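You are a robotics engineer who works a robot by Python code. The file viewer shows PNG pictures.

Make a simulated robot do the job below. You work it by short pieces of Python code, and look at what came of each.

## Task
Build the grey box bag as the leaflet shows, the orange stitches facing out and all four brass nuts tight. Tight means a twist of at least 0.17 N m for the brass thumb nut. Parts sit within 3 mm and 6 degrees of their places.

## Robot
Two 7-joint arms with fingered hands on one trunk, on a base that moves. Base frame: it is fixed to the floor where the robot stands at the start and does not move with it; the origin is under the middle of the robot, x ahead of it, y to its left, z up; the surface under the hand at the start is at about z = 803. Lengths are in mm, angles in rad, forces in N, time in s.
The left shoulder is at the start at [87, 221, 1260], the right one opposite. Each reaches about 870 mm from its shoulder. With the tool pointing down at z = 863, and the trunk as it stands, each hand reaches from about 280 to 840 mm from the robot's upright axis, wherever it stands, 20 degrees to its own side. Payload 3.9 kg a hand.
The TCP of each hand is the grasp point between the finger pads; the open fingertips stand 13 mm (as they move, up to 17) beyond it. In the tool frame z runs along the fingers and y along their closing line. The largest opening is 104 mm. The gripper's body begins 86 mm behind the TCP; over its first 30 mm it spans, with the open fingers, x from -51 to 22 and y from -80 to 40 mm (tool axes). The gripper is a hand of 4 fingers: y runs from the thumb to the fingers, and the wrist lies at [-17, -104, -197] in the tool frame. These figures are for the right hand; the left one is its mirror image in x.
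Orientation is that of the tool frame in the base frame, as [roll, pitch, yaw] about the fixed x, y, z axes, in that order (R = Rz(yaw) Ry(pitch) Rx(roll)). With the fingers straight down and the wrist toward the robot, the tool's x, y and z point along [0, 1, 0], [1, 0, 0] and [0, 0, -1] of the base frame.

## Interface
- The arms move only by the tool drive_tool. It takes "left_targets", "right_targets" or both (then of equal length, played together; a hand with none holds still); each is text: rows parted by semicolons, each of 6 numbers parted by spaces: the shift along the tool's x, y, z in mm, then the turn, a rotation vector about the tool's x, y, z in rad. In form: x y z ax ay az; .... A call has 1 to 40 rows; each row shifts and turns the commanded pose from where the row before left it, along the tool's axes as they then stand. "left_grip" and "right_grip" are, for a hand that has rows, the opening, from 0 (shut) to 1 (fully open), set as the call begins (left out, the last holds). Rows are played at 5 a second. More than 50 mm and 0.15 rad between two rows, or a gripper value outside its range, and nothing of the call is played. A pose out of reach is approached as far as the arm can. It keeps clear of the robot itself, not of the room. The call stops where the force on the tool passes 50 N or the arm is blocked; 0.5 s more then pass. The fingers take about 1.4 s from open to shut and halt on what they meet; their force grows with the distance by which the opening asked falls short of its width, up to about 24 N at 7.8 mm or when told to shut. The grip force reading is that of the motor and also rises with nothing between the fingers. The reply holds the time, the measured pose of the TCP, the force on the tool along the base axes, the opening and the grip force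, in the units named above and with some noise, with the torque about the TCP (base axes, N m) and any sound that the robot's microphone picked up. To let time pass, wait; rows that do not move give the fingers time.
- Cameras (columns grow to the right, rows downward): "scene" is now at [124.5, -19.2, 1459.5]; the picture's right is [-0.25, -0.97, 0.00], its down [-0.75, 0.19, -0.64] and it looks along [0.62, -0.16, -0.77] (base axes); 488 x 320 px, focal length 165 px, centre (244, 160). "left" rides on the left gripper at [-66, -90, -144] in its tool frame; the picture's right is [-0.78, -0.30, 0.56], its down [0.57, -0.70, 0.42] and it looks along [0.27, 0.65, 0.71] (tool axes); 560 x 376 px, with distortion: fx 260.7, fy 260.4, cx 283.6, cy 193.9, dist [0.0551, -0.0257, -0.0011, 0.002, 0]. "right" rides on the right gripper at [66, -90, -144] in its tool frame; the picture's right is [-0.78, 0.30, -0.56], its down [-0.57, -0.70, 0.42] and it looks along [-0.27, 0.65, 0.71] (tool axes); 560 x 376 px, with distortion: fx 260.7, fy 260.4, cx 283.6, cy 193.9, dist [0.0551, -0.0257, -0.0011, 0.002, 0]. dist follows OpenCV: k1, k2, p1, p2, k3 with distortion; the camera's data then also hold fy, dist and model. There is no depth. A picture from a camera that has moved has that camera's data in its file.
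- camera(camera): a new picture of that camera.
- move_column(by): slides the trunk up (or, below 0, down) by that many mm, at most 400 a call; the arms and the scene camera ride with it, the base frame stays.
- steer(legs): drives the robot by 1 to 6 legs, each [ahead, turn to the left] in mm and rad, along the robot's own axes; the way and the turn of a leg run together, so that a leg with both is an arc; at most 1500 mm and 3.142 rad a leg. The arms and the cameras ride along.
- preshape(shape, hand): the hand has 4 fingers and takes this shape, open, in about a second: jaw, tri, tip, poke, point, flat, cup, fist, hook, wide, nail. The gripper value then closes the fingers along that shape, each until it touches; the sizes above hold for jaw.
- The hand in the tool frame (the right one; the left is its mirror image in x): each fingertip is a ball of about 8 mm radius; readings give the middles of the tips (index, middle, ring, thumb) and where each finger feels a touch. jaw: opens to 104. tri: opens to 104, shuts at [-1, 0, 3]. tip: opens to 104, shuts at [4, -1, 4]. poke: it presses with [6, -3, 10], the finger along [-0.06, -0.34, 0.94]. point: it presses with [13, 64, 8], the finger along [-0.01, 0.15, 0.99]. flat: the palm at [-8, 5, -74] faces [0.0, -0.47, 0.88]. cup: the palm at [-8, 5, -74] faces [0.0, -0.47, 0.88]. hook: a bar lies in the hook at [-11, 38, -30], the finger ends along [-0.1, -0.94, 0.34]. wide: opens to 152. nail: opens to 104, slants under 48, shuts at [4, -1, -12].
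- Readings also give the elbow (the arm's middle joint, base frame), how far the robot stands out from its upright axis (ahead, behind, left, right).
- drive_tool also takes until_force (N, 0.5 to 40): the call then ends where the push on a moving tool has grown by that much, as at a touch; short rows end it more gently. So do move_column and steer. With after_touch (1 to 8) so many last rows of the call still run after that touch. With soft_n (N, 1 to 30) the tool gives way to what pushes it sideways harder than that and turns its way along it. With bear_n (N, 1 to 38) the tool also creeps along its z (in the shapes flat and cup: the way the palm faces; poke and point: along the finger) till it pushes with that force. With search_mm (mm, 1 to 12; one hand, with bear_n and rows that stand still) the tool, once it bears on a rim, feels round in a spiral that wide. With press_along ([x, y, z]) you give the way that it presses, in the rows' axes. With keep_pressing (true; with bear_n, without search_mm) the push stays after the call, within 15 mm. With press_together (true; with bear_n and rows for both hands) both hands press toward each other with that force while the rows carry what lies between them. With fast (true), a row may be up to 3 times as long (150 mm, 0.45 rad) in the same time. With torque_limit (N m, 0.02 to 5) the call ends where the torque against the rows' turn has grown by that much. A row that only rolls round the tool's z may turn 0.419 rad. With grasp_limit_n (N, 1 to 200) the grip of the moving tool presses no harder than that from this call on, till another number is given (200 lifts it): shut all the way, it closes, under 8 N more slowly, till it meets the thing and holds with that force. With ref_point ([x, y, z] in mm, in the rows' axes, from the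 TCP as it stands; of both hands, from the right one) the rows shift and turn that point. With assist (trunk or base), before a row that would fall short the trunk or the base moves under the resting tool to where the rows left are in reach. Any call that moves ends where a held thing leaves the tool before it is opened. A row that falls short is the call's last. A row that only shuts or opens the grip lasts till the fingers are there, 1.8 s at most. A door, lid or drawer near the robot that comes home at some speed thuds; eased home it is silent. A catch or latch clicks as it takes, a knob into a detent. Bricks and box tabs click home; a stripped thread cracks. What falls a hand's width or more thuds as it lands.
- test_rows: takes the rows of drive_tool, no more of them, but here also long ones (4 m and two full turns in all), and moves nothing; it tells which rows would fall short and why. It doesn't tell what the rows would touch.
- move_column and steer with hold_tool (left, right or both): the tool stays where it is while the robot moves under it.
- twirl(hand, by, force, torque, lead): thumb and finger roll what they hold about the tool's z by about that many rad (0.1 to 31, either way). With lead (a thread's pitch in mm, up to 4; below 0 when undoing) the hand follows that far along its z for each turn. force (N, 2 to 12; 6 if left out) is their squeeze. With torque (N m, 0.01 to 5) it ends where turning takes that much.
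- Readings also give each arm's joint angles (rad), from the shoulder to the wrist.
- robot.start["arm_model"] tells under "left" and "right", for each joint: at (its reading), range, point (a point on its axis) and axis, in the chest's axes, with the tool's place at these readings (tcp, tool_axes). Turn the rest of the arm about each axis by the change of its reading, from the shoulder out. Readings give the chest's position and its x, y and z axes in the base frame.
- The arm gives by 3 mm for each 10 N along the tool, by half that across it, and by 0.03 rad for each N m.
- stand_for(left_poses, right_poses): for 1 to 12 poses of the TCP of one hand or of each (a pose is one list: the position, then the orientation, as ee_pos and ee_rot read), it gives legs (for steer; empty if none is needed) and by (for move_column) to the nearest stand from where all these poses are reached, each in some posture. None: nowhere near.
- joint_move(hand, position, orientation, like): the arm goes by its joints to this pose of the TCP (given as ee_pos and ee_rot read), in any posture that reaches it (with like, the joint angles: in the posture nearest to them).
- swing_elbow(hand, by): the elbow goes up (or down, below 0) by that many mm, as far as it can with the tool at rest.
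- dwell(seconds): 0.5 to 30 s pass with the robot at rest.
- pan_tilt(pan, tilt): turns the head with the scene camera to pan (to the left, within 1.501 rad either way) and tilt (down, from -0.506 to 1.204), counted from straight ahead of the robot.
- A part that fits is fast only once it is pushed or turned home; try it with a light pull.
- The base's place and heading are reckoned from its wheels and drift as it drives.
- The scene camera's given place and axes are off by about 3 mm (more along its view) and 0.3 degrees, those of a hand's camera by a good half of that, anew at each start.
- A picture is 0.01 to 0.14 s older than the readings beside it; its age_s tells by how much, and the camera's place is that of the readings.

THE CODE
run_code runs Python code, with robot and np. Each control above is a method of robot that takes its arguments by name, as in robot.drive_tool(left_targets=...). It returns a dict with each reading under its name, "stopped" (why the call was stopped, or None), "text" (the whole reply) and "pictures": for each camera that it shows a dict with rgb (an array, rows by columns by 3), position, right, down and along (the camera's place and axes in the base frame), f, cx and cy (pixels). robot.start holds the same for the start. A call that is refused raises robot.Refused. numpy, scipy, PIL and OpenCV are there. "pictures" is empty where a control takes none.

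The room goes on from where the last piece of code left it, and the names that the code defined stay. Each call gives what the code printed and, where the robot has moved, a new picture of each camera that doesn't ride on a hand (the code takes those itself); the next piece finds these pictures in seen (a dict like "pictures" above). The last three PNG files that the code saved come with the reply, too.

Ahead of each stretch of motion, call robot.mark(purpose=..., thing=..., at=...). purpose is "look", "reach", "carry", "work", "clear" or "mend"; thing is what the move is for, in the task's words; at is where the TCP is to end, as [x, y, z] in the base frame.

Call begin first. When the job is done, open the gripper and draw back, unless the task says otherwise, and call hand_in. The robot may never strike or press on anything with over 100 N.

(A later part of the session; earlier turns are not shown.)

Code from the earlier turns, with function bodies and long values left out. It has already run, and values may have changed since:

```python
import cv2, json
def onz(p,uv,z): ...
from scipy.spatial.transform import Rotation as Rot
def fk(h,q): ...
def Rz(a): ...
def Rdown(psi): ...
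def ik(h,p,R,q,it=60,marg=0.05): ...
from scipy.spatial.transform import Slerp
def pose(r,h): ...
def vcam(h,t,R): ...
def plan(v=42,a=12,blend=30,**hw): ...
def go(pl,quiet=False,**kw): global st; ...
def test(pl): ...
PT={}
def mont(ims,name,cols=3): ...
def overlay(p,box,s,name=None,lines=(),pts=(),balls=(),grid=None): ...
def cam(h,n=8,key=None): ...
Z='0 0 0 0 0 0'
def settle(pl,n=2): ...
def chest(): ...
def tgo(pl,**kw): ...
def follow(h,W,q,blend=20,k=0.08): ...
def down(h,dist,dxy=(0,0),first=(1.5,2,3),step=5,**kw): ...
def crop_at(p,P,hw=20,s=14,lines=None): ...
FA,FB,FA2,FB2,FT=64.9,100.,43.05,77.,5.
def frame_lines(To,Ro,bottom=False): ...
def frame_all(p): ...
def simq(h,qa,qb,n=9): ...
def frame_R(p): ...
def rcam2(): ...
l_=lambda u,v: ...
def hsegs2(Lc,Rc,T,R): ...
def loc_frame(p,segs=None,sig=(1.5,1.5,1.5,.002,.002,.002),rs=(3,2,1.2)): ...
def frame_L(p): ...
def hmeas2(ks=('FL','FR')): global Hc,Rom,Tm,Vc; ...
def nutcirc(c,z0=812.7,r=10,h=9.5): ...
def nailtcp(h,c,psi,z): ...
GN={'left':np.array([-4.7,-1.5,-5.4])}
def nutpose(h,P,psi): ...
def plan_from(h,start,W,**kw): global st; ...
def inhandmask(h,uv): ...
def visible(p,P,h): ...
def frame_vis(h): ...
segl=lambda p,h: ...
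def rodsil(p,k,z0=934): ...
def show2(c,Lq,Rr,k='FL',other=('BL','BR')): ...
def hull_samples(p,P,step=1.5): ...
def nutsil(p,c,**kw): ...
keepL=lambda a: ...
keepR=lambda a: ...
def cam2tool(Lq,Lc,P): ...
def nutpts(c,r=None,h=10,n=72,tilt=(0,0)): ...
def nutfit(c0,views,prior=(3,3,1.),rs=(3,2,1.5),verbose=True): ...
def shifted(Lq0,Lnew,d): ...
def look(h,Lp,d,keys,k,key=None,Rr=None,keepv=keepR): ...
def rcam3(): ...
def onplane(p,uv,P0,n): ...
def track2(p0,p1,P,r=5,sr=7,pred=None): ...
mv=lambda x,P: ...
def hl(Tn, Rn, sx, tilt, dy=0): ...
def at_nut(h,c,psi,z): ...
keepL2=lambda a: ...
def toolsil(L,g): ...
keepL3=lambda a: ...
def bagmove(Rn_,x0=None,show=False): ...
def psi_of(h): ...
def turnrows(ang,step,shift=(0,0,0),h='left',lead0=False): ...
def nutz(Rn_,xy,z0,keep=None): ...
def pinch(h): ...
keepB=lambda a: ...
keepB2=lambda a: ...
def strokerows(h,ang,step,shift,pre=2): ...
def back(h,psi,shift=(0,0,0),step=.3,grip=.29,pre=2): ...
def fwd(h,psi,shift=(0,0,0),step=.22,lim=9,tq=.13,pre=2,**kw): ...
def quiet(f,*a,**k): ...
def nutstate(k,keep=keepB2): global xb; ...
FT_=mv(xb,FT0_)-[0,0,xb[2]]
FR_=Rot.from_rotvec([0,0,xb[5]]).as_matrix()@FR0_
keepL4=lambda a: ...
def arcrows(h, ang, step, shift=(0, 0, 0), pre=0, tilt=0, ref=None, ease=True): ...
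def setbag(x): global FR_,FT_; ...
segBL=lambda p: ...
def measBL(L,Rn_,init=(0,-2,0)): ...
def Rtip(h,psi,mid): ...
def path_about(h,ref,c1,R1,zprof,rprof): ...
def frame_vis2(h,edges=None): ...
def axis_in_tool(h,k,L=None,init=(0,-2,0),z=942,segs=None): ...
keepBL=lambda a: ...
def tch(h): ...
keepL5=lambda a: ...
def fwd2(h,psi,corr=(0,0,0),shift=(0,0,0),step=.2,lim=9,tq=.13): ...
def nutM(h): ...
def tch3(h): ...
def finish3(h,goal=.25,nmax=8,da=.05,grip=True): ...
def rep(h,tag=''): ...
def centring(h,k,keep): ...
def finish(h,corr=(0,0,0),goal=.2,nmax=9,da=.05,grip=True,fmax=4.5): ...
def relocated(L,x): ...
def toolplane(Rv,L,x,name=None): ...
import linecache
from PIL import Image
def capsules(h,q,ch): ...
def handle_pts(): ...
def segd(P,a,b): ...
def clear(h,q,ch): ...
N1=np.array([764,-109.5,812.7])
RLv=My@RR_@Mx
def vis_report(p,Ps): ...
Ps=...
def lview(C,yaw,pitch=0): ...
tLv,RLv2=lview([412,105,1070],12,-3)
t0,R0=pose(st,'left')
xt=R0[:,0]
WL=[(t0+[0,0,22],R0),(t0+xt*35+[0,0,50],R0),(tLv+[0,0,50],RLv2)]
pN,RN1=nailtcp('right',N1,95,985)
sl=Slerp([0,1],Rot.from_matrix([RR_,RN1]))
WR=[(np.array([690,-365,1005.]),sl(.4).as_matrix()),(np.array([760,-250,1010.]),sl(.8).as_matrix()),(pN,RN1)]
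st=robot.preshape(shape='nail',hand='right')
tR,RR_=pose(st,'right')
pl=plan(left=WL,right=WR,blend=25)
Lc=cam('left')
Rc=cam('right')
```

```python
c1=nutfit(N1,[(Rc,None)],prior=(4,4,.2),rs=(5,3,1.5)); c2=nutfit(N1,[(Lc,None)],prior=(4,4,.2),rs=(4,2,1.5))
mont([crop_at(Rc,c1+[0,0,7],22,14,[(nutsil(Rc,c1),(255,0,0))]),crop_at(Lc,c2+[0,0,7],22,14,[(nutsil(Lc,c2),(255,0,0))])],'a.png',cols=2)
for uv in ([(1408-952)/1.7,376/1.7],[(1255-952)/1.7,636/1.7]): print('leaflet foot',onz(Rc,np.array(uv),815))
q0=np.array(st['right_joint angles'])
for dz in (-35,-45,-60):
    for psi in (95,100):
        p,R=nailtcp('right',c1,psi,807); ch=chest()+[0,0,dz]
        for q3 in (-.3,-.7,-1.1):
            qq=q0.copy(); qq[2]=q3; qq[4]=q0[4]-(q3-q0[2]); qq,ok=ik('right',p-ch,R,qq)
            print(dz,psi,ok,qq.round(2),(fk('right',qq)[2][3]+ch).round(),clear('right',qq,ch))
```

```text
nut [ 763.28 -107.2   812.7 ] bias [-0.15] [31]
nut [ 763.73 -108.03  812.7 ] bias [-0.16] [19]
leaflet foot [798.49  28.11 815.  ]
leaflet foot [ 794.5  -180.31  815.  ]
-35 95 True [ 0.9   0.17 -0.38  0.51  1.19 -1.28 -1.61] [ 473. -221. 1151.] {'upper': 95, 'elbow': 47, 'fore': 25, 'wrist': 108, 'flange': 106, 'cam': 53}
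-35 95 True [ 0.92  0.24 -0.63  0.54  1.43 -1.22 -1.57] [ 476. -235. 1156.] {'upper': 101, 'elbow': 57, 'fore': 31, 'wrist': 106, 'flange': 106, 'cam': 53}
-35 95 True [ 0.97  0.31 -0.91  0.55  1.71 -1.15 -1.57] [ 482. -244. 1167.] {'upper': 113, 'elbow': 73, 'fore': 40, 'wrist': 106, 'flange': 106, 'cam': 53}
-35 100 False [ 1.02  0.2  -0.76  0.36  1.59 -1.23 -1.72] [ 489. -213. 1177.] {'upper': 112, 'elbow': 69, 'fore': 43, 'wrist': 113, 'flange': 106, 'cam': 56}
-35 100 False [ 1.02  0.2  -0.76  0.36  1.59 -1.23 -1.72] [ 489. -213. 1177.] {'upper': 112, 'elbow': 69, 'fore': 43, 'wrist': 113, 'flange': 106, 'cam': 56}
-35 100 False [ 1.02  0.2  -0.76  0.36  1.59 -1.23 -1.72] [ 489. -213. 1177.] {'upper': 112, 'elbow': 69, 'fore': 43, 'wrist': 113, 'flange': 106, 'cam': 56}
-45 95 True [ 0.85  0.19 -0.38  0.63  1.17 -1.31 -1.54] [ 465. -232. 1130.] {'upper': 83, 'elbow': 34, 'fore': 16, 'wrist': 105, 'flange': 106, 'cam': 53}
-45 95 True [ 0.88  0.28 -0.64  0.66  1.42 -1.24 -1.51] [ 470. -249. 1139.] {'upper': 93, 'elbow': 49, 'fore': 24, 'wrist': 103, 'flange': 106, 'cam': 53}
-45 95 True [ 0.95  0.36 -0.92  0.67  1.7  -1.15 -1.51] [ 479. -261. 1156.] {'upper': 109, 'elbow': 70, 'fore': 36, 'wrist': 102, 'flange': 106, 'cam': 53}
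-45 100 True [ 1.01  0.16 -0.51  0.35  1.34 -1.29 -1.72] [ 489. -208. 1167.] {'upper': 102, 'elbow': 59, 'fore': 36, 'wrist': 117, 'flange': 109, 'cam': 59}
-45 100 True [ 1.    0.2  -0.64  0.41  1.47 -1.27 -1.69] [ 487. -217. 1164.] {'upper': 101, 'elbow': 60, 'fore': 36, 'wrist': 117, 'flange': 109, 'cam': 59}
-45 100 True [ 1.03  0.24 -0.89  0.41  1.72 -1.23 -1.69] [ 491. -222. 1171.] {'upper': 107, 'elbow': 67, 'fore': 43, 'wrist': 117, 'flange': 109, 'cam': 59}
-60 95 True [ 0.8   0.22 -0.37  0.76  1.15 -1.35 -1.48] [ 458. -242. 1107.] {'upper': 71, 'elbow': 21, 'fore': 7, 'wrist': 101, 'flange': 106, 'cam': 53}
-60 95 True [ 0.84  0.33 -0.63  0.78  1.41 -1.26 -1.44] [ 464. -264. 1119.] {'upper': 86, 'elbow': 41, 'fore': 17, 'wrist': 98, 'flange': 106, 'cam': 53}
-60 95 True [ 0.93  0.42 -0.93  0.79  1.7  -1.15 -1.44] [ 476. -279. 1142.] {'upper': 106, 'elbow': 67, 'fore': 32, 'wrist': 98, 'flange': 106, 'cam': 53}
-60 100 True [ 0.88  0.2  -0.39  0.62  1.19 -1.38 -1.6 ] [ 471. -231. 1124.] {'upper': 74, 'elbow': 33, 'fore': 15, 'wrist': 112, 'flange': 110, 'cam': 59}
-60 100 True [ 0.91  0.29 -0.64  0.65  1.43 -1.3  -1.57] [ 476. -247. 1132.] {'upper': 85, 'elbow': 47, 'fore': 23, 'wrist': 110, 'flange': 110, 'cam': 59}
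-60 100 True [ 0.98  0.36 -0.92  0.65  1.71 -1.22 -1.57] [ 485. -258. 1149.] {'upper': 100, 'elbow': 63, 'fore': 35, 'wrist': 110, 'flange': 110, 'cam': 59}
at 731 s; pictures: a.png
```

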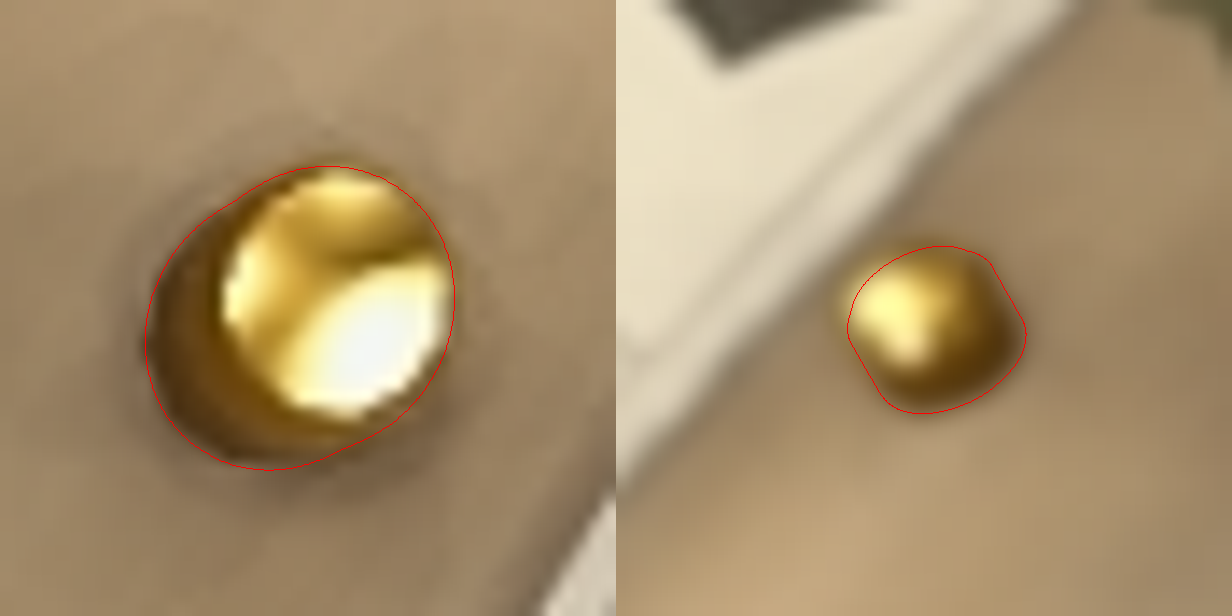

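```python
N1=np.array([763.4,-107.4,812.7])
st=robot.move_column(by=-38)
p,R=nailtcp('right',N1,95,862)
tgo(settle(plan(right=[(p,R)],v=30,a=10),1))
print(st['right_joint angles'],st['right_elbow'],st['chest position'],clear('right',st['right_joint angles'],chest()),st['right_fingertips'])
Lc=cam('left'); Rc=cam('right')
c1=nutfit(N1,[(Rc,None)],prior=(4,4,.2),rs=(5,3,1.5))
mont([Image.fromarray(cv2.resize(p['rgb'],None,fx=1.7,fy=1.7,interpolation=cv2.INTER_CUBIC)) for p in (Lc,Rc)],'a.png',cols=2)
p,R=nailtcp('right',c1,95,807); print(p); qq,ok=ik('right',p-chest(),R,st['right_joint angles']); print(ok,qq.round(2),clear('right',qq,chest()))
test(plan(right=[(p,R)]))
```

```text
t 734.0 stopped None
right [ 768.1 -104.2  859.6] [3.139, -0.002, -3.052] F [ 0.2 -0.2  0. ] M [0.01, -0.01, 0.02] w 34.2 g 0.1
right joints allow a turn about the tool's z of: [1.92, -0.175]
[0.773, 0.255, -0.365, 0.899, 1.147, -1.419, -1.395] [452.7, -254.8, 1124.9] [147.3, -0.4, 1305.9] {'upper': 93, 'elbow': 48, 'fore': 45, 'wrist': 115, 'flange': 106, 'cam': 48} [[8.3, 24.3, -12.1], [-11.7, -4.7, -46.1], [-30.5, -7.2, -54.1], [1.8, -26.2, -12.5]]
nut [ 762.73 -107.71  812.7 ] bias [-0.01] [54]
[ 766.88 -105.84  807.  ]
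True [ 0.87  0.18 -0.39  0.56  1.19 -1.29 -1.58] {'upper': 91, 'elbow': 42, 'fore': 22, 'wrist': 106, 'flange': 106, 'cam': 52}
4 rows: every row is in reach
right fingertips at the last pose, as now bent (base frame): [[756.0, -83.0, 820.0], [778.0, -110.0, 854.0], [798.0, -111.0, 863.0], [768.0, -132.0, 821.0]]
at 734 s; pictures: scene, a.png
```

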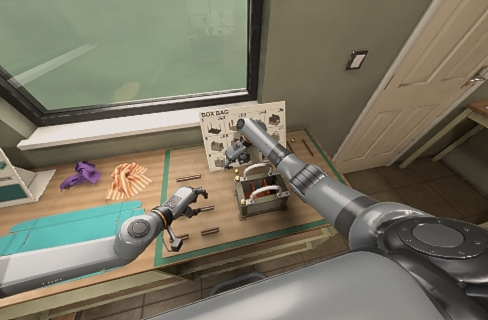

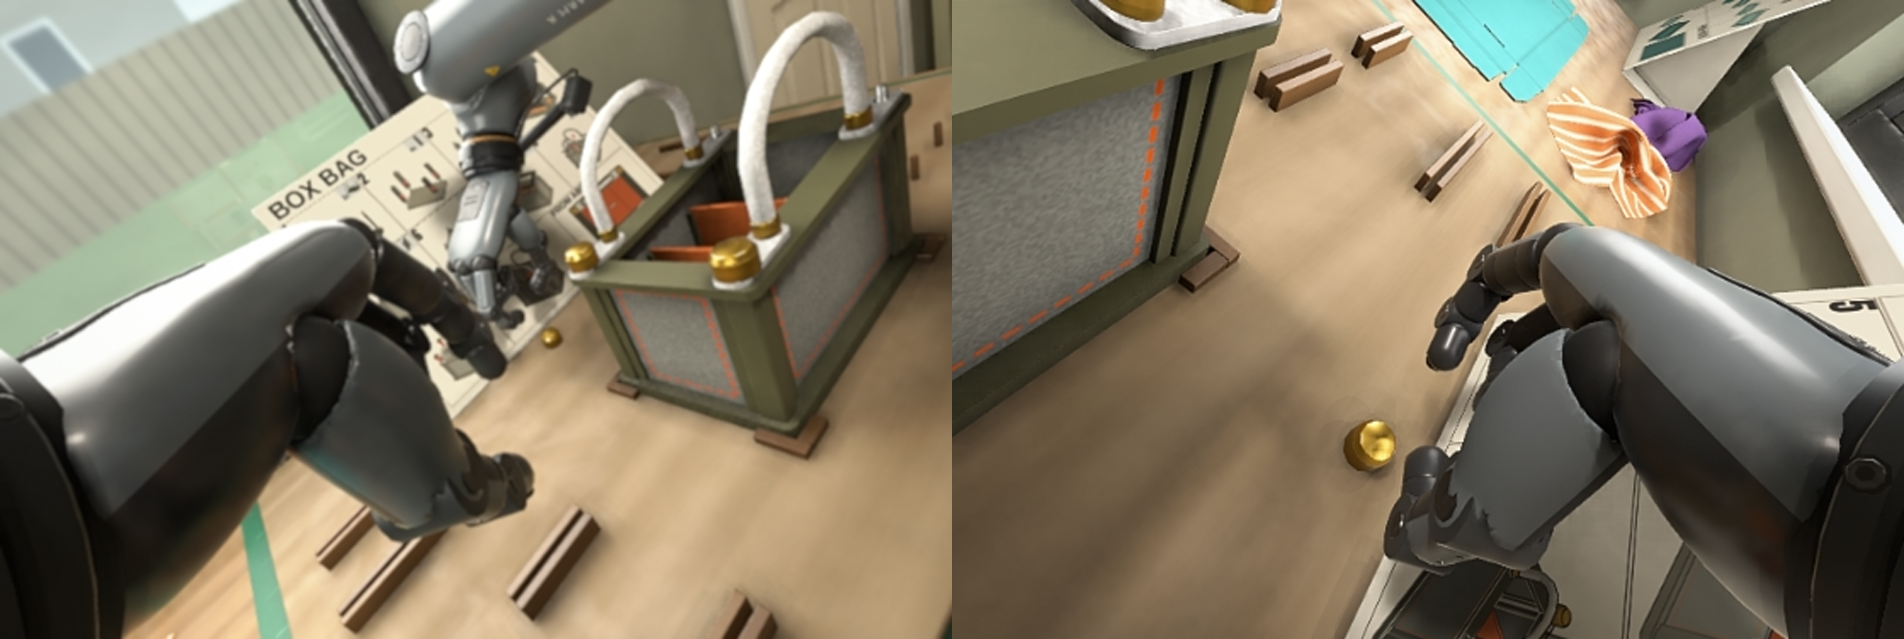

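```python
p,R=nailtcp('right',c1,95,823)
tgo(settle(plan(right=[(p,R)],v=16,a=7),1))
print(st['right_joint angles'],st['right_elbow'],st['chest position'],clear('right',st['right_joint angles'],chest()))
Lc=cam('left'); Rc=cam('right')
keepRr=lambda a:keepL((180-a)%360)
c1=nutfit(c1,[(Rc,keepRr)],prior=(4,4,.2),rs=(4,3,1.5))
t,R=pose(st,'right'); print('nut in tool',R.T@(c1-t))
mont([crop_at(Rc,c1+[0,0,7],45,9,[(nutsil(Rc,c1),(255,0,0))]),crop_at(Lc,np.array([740,-150,920.]),110,3.7,[])],'a.png',cols=2)
p,R=nailtcp('right',c1,95,807); qq,ok=ik('right',p-chest(),R,st['right_joint angles']); print(p,ok,qq.round(2),clear('right',qq,chest()))
```

```text
t 735.3 stopped None
right [ 767.4 -107.   824. ] [3.14, 0.004, -3.054] F [-0.7 -0.5  0.3] M [0.0, -0.03, 0.02] w 34.2 g 0.0
right joints allow a turn about the tool's z of: [1.745, 0.0]
[0.813, 0.216, -0.379, 0.719, 1.159, -1.333, -1.506] [459.2, -239.4, 1130.2] [147.1, -0.4, 1305.9] {'upper': 89, 'elbow': 40, 'fore': 27, 'wrist': 105, 'flange': 105, 'cam': 51}
nut [ 764.48 -107.79  812.71] bias [0.25] [49]
nut in tool [ 3.02 -0.55 11.27]
[ 768.63 -105.92  807.  ] True [ 0.9   0.17 -0.39  0.51  1.2  -1.28 -1.61] {'upper': 94, 'elbow': 47, 'fore': 26, 'wrist': 109, 'flange': 108, 'cam': 54}
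at 735 s; pictures: scene, a.png
```

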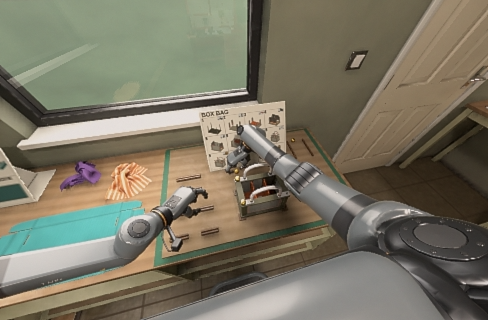

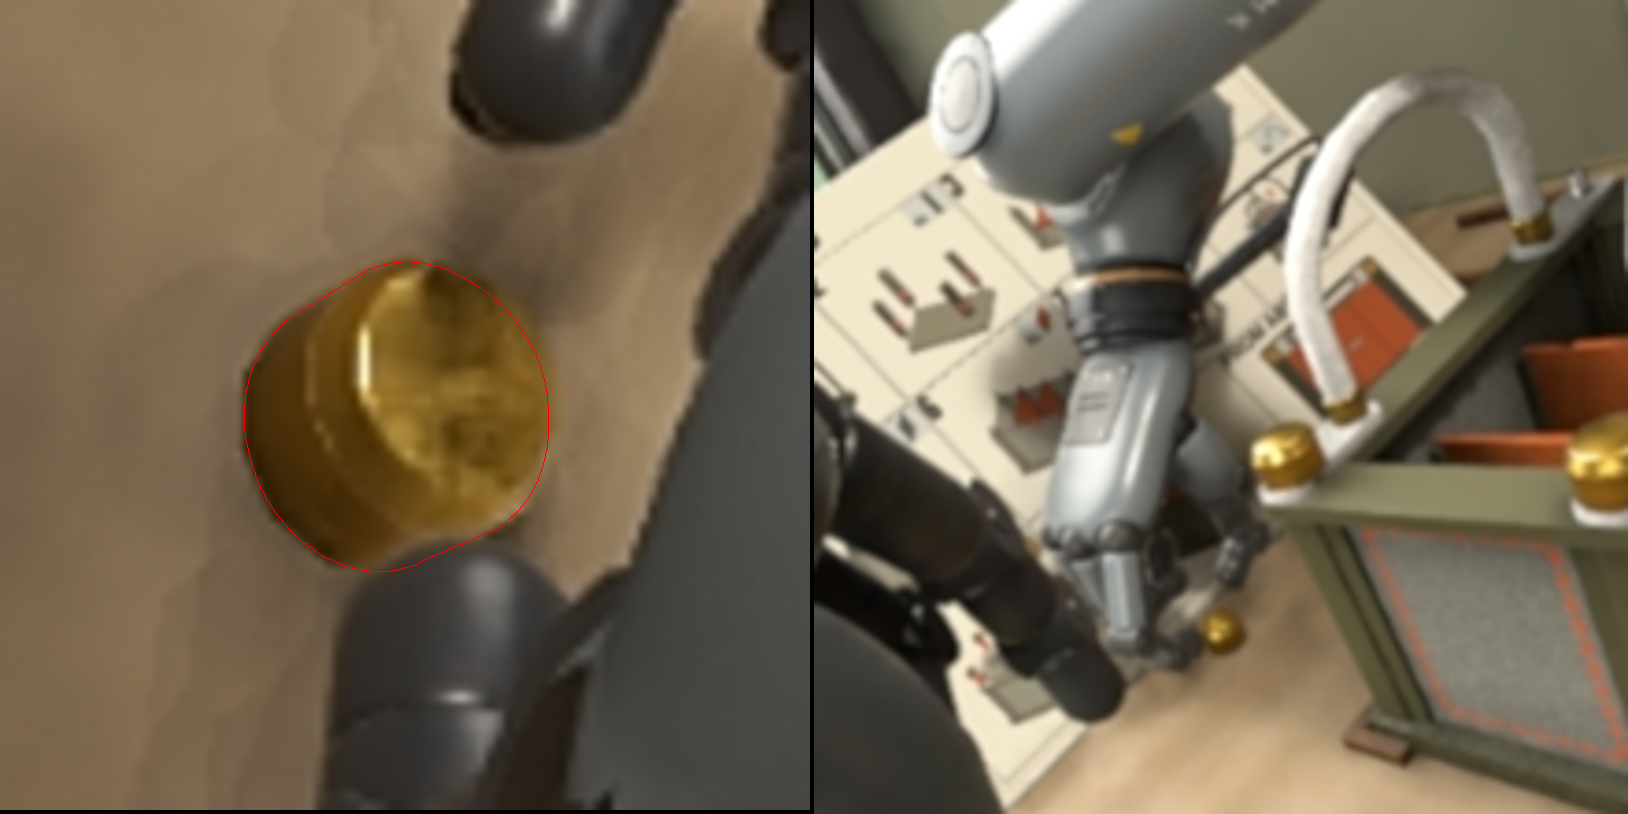

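```python
down('right',19,dxy=(0.8,0.6),first=(3,4),step=4,until_force=2.5)
rep('right'); print(st['right_fingertips'])
Lc=cam('left'); Rc=cam('right')
c1=nutfit(c1,[(Rc,keepRr)],prior=(3,3,.2),rs=(4,3,1.5))
t,R=pose(st,'right'); print('nut in tool',R.T@(c1-t))
mont([crop_at(Rc,c1+[0,0,7],45,9,[(nutsil(Rc,c1),(255,0,0))]),crop_at(Lc,np.array([770,-110,850.]),50,8,[])],'a.png',cols=2)
```

```text
t 737.0 stopped stopped in row 5 (right hand): the force on the tool changed by as much as was asked; the commanded pose now lies on the row's line, as far along as the tool got
right [ 768.  -106.   807.4] [3.14, 0.004, -3.054] F [0.4 0.  0. ] M [0.01, 0.04, -0.01] w 33.3 g 0.0
right joints allow a turn about the tool's z of: [1.745, 0.0]
stopped in row 5 (right hand): the force on the tool changed by as much as was asked; the commanded pose now lies on the row's line, as far along as the tool got
right_touch [[13.7, 17.5, -3.7], None, None, [5.3, -19.5, -3.7]]
 t 737.0 psi 95.0 pinch [ 763.9 -107.7  807.4] F [0.4, 0.0, 0.0] M [0.01, 0.04, -0.01] w 33.3 g 0.0 stopped in row 5 (right hand): the force on the tool changed by as much as was asked; the  {'stopped in row 5 (right hand)': "the force on the tool changed by as much as was asked; the commanded pose now lies on the row's line, as far along as the tool got"} 
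[[9.5, 23.4, -11.9], [-11.7, -4.7, -46.1], [-30.5, -7.2, -54.1], [1.5, -25.0, -13.1]]
nut [ 763.17 -107.9   812.73] bias [0.36] [55]
nut in tool [ 4.96 -1.46 -5.36]
at 737 s; pictures: scene, a.png
```

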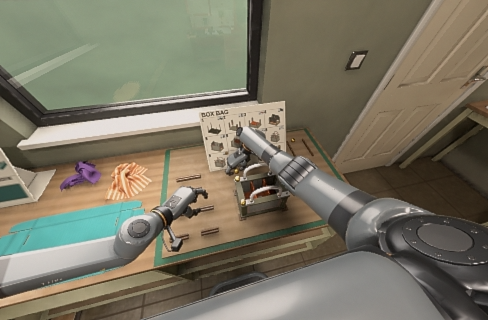

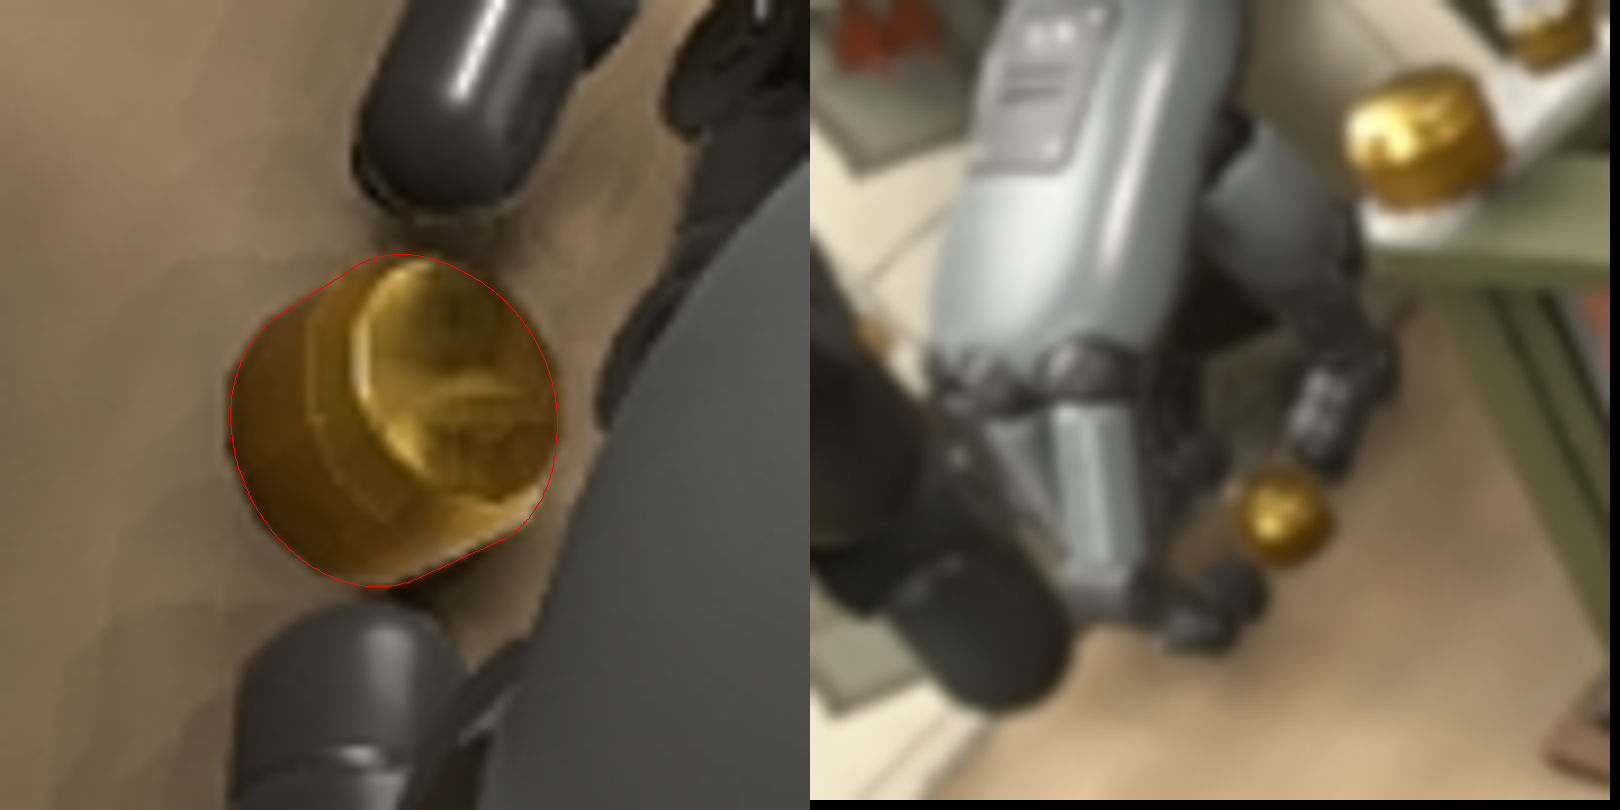

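```python
ks=sorted([k for k in linecache.cache if k.startswith('code')],key=lambda s:int(s[4:]))
go({'right_targets':'; '.join([Z]*3)},right_grip=0,grasp_limit_n=5,bear_n=3,quiet=True); rep('right','grip'); print(st['right_fingertips'],st.get('right_touch'))
Rc=cam('right'); c=nutfit(c1,[(Rc,keepRr)],prior=(3,3,.2)); gt=cam2tool(Rc,Rc,c); print(gt)
assert 14<st['right_width']<20 and st['right_touch'][0] and st['right_touch'][3]
GN['right']=np.array([4.4,-1.0,-5.5])
t,R=pose(st,'right')
ph,Rh=nutpose('right',PT['BRt']+[0,0,9],10)
Wr=[(t+[-2,0,70],R),(np.array([748,-215,945.]),Rdown(72)),(np.array([680,-285,968.]),Rdown(32)),(ph+[0,-2,15],Rh),(ph,Rh)]
for p_,ps,q_1,el in follow('right',Wr,st['right_joint angles'],k=0)[::10]: print(p_.round(),q_1.round(2),el.round(),clear('right',q_1,chest()))
pl=settle(plan(right=Wr,v=34,a=6,blend=25),4); test(pl)
crop_at(Rc,c+[0,0,7],45,9,[(nutsil(Rc,c),(255,0,0))]).save('a.png')
```

```text
grip t 738.4 psi 95.1 pinch [ 764.9 -107.9  807.2] F [0.7, -1.1, 3.4] M [0.0, -0.01, 0.03] w 18.6 g 5.3   []
[[8.0, 13.1, -13.4], [-11.2, -4.3, -49.0], [-29.6, -7.5, -56.0], [0.1, -18.7, -14.1]] [[7.9, 10.1, -10.5], None, None, [2.5, -13.6, -11.1]]
nut [ 765.54 -108.03  812.77] bias [0.55] [55]
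[ 3.59 -1.5  -5.59]
[ 769. -106.  807.] [ 0.93  0.17 -0.39  0.45  1.21 -1.27 -1.63] [ 477. -217. 1157.] {'upper': 98, 'elbow': 51, 'fore': 29, 'wrist': 110, 'flange': 108, 'cam': 54}
[ 768. -106.  857.] [ 0.77  0.25 -0.35  0.89  1.13 -1.41 -1.41] [ 450. -253. 1124.] {'upper': 92, 'elbow': 46, 'fore': 42, 'wrist': 112, 'flange': 105, 'cam': 46}
[ 763. -131.  892.] [ 0.67  0.32 -0.3   1.14  1.11 -1.48 -1.25] [ 430. -281. 1109.] {'upper': 105, 'elbow': 56, 'fore': 63, 'wrist': 116, 'flange': 96, 'cam': 42}
[ 756. -171.  918.] [ 0.57  0.39 -0.22  1.33  1.08 -1.5  -1.09] [ 406. -309. 1097.] {'upper': 127, 'elbow': 74, 'fore': 86, 'wrist': 124, 'flange': 85, 'cam': 55}
[ 748. -210.  942.] [ 0.48  0.44 -0.14  1.47  1.06 -1.52 -0.96] [ 385. -330. 1089.] {'upper': 149, 'elbow': 97, 'fore': 107, 'wrist': 141, 'flange': 88, 'cam': 82}
[ 735. -229.  950.] [ 0.39  0.46 -0.09  1.61  1.01 -1.5  -0.82] [ 359. -339. 1077.] {'upper': 167, 'elbow': 108, 'fore': 114, 'wrist': 142, 'flange': 83, 'cam': 89}
[ 720. -244.  954.] [ 0.3   0.46 -0.05  1.73  0.93 -1.48 -0.68] [ 333. -343. 1066.] {'upper': 185, 'elbow': 119, 'fore': 118, 'wrist': 141, 'flange': 79, 'cam': 95}
[ 705. -259.  959.] [ 0.21  0.45 -0.02  1.84  0.85 -1.46 -0.55] [ 309. -344. 1057.] {'upper': 203, 'elbow': 131, 'fore': 122, 'wrist': 144, 'flange': 80, 'cam': 103}
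[ 691. -274.  964.] [ 0.13  0.43  0.01  1.93  0.76 -1.44 -0.43] [ 286. -342. 1049.] {'upper': 220, 'elbow': 144, 'fore': 126, 'wrist': 149, 'flange': 85, 'cam': 110}
[ 675. -283.  967.] [ 0.06  0.4   0.03  2.02  0.65 -1.43 -0.3 ] [ 264. -335. 1042.] {'upper': 235, 'elbow': 154, 'fore': 126, 'wrist': 150, 'flange': 87, 'cam': 104}
[ 658. -277.  965.] [-0.01  0.34 -0.    2.1   0.49 -1.42 -0.15] [ 241. -321. 1033.] {'upper': 249, 'elbow': 161, 'fore': 116, 'wrist': 130, 'flange': 78, 'cam': 88}
[ 641. -272.  962.] [-0.08  0.28 -0.05  2.17  0.33 -1.41 -0.02] [ 219. -303. 1026.] {'upper': 264, 'elbow': 170, 'fore': 107, 'wrist': 113, 'flange': 73, 'cam': 75}
26 rows: every row is in reach
right fingertips at the last pose, as now bent (base frame): [[647.0, -257.0, 959.0], [632.0, -279.0, 995.0], [633.0, -298.0, 1002.0], [616.0, -271.0, 960.0]]
at 738 s; pictures: scene, a.png
```

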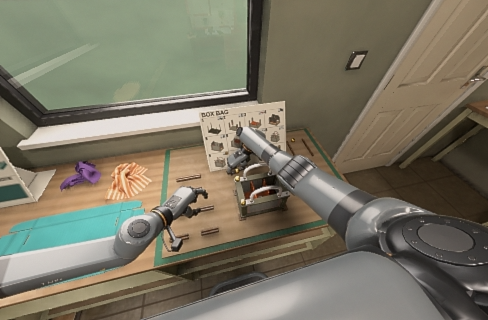

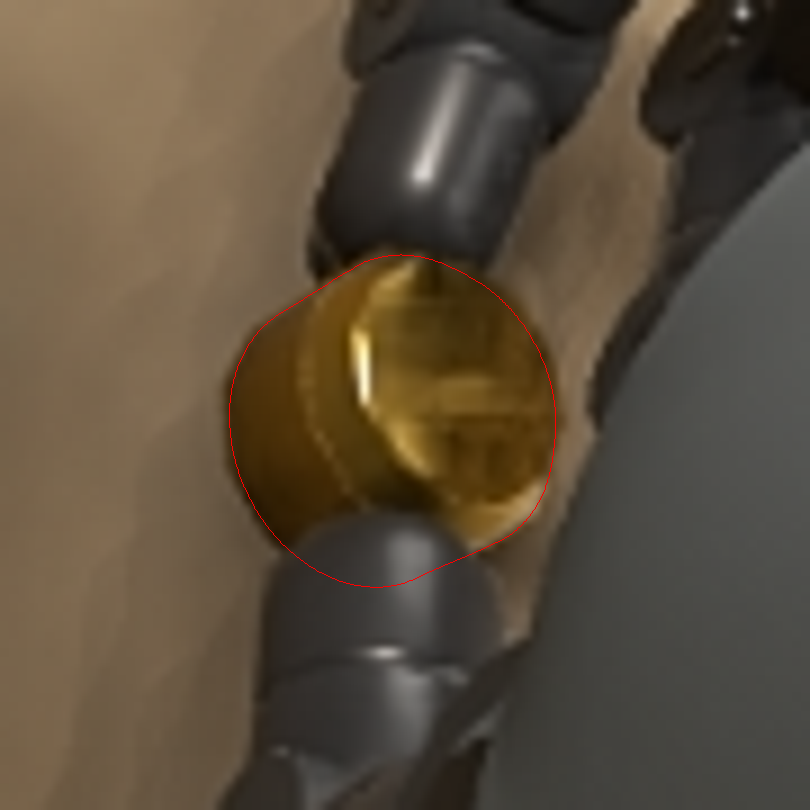

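```python
GN['right']=np.array([3.8,-1.5,-5.5])
ph,Rh=nutpose('right',PT['BRt']+[0,0,9],10)
Wr[-2:]=[(ph+[0,-2,15],Rh),(ph,Rh)]
pl=settle(plan(right=Wr,v=34,a=6,blend=25),3)
robot.mark(purpose='carry',thing='brass nut',at=(ph-[0,0,14]).tolist())
tgo(pl); print(st['right_fingertips'],st.get('right_touch'),st['chest position'],st['right_joint angles'])
R120=cam('right',key='R120'); L120=cam('left',key='L120')
t,R=pose(st,'right'); c=t+R@GN['right']; print(c)
overlay(R120,(0,0,560,376),2.5,'r.png',lines=[nutsil(R120,c)]+frame_lines(FT_,FR_)+[rodsil(R120,'BR')])
overlay(L120,(300,0,560,300),5,'l.png',lines=[nutsil(L120,c),rodsil(L120,'BR'),rodsil(L120,'FR')]+frame_lines(FT_,FR_))
```

```text
t 743.5 stopped None
right [ 634.  -265.9  944.5] [-3.14, -0.002, 1.747] F [-0.4 -0.5 -0.4] M [-0.01, 0.0, 0.0] w 16.3 g 5.0
right joints allow a turn about the tool's z of: [1.222, -3.84]
right_mean force [0.26, -0.54, -0.45]
right_touch [[8.0, 7.3, -13.0], None, None, [1.9, -11.7, -15.0]]
[[8.5, 14.5, -11.7], [-10.8, -2.0, -55.7], [-30.0, -4.5, -61.7], [-0.1, -18.6, -12.7]] [[8.0, 7.3, -13.0], None, None, [1.9, -11.7, -15.0]] [146.8, 0.1, 1305.5] [-0.129, 0.271, -0.089, 2.166, 0.265, -1.354, 0.03]
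[ 631.87 -262.43  950.01]
at 744 s; pictures: scene, r.png, l.png
```

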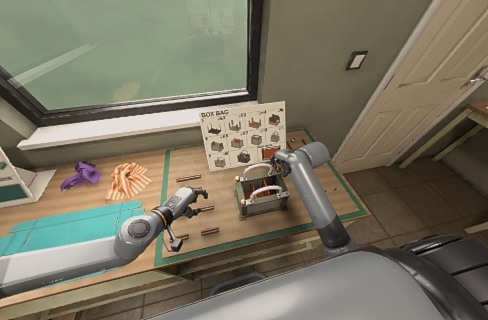

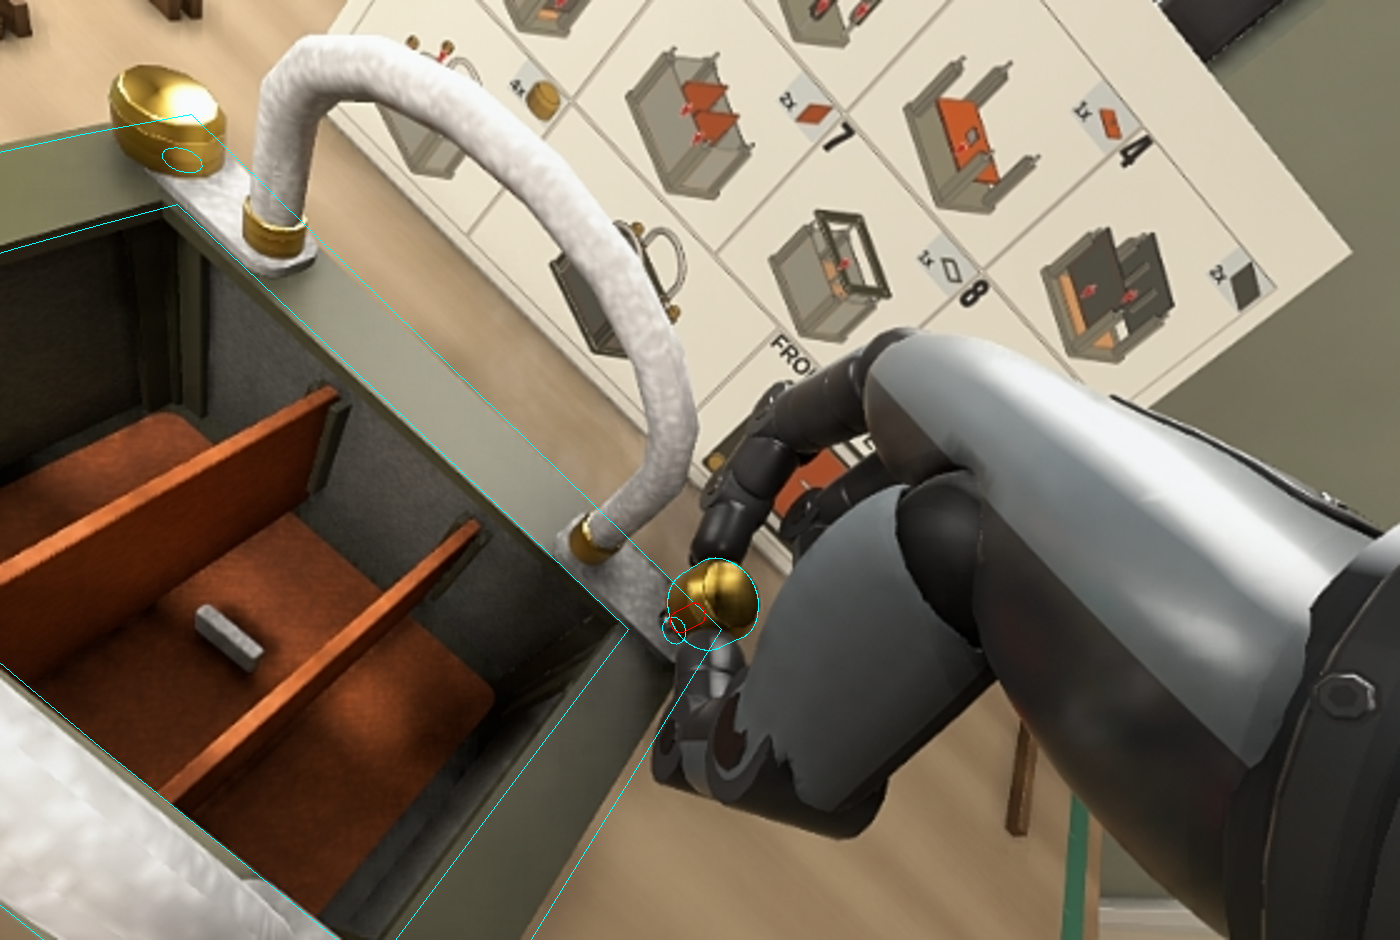

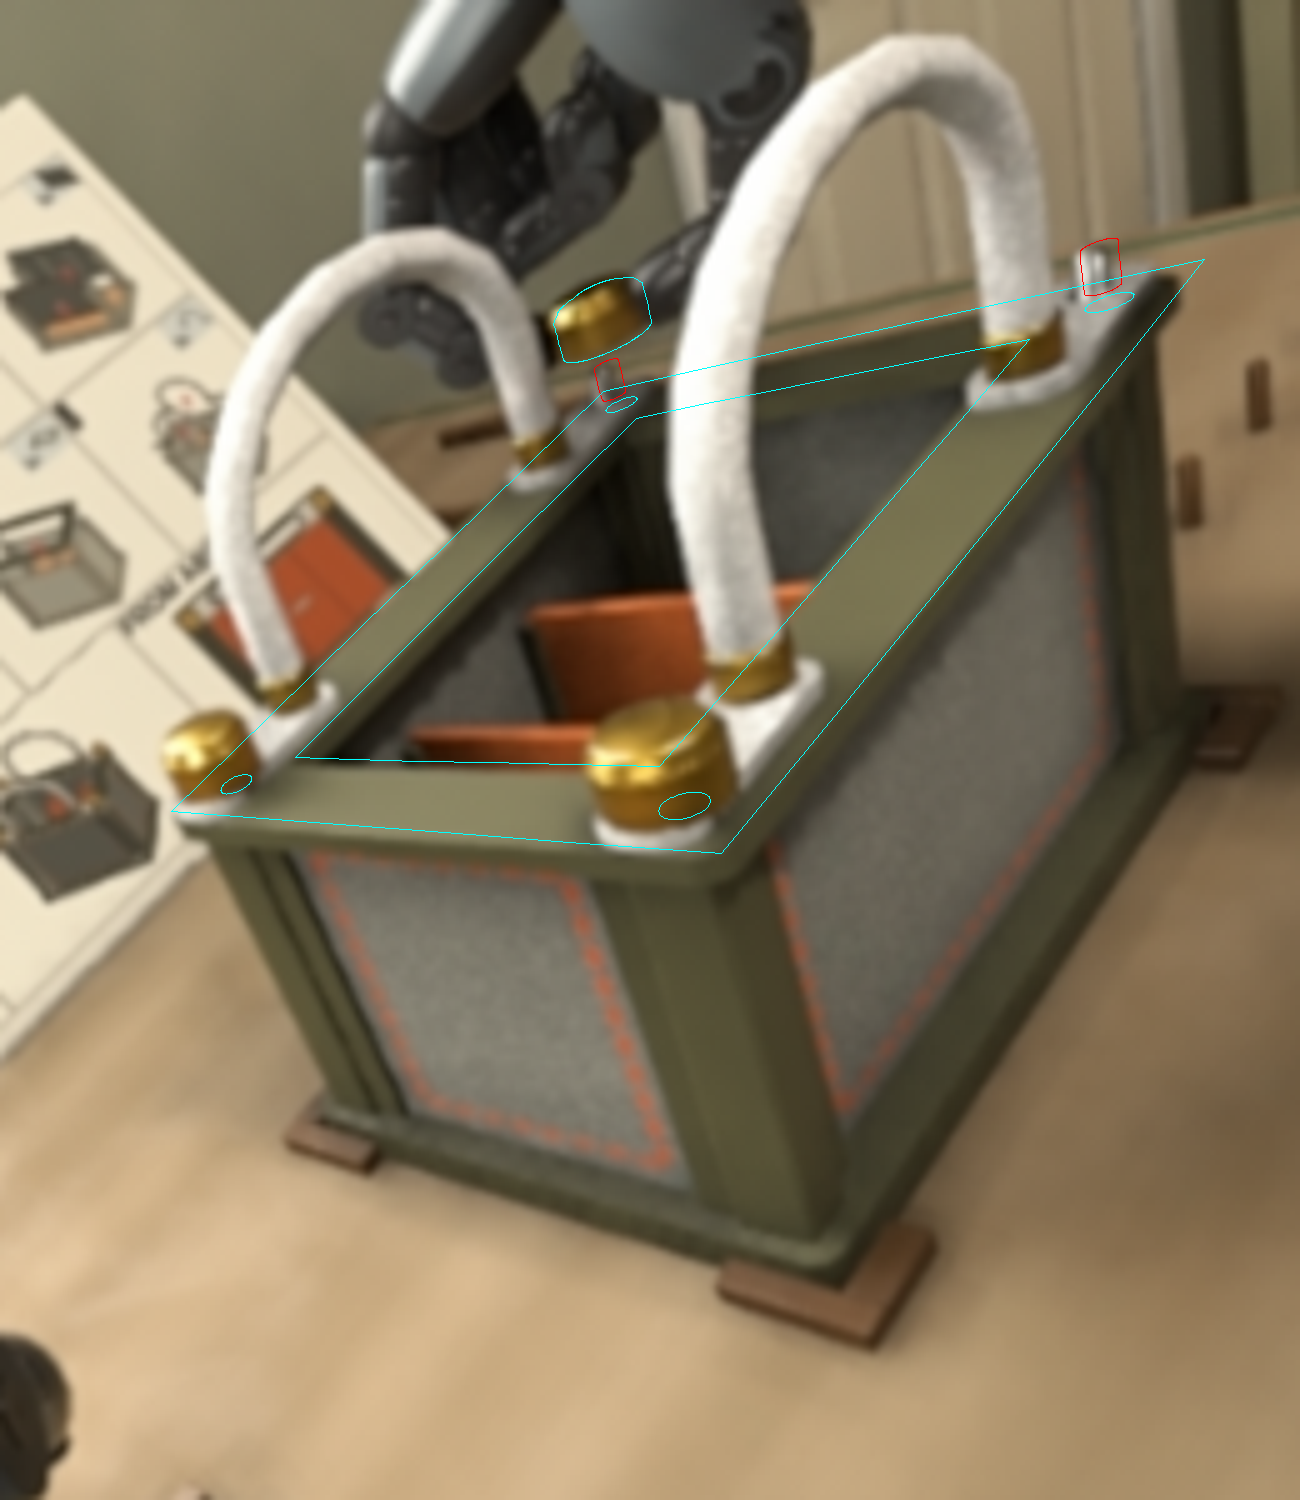

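```python
def segs_of(f,p): return [(np.array([a,b])@FR_.T+FT_,(255,0,255)) for _,a,b in f(p)]
segBR=lambda p:[(p,[FA2,68,0],[FA2,-68,0]),(p,[FA,45,0],[FA,-45,0]),(p,[38,-FB2,0],[-5,-FB2,0]),(p,[25,-FB,0],[-5,-FB,0]),(p,[38,FB2,0],[10,FB2,0])]
g,Rq,_=axis_in_tool('right','BR',R120,init=(0,0,0),segs=segBR,z=950); print('rod axis in tool',g)
segLv=lambda p:[(p,[-FA,80,0],[-FA,-80,0]),(p,[-FA2,50,0],[-FA2,-45,0]),(p,[FA2,60,0],[FA2,-60,0]),(p,[FA,45,0],[FA,-45,0]),(p,[-25,FB2,0],[38,FB2,0]),(p,[-35,FB,0],[40,FB,0]),(p,[-30,-FB2,0],[10,-FB2,0]),(p,[-35,-FB,0],[10,-FB,0])]
Lq=loc_frame(L120,segLv,rs=(4,2.5,1.2),sig=(2,2,1.5,.003,.003,.003))
t,R=R120['ee']; cpred=t+R@GN['right']+Rq['position']-R120['position']
c=nutfit(cpred,[(Rq,keepRr)],prior=(2,2,.3)); print('offset',c-PT['BRt'],'tool',cam2tool(Rq,R120,c))
mont([crop_at(Rq,c+[0,0,3],35,12,[nutsil(Rq,c),rodsil(Rq,'BR')]+segs_of(segBR,Rq)),crop_at(Lq,c+[0,0,0],21,20,[nutsil(Lq,c),rodsil(Lq,'BR')]+segs_of(segLv,Lq))],'a.png',2)
mont([crop_at(Rq,c+[0,0,3],35,12,[]),crop_at(Lq,c+[0,0,0],21,20,[])],'b.png',2)
mont([overlay(Rq,(0,0,330,376),3,lines=segs_of(segBR,Rq)),overlay(Lq,(310,0,560,300),3.76,lines=segs_of(segLv,Lq))],'c.png',2)
```

```text
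loc_frame [ 0.23 -2.39  0.64] [ 2.94  0.33 -8.56] [-0.07, 0.04, 0.06, -0.08, 0.0]
rod axis in tool [ 4.88  1.41 -5.02]
loc_frame [ 1.5  -1.1   0.64] [ 0.89  0.53 -8.85] [-0.09, 0.19, -0.05, -0.03, -0.08, 0.03, -0.07, 0.07]
nut [ 631.1  -265.27  950.68] bias [0.26] [56]
offset [-3.24 -1.57  7.7 ] tool [ 3.88 -2.04 -5.69]
at 744 s; pictures: a.png, b.png, c.png
```

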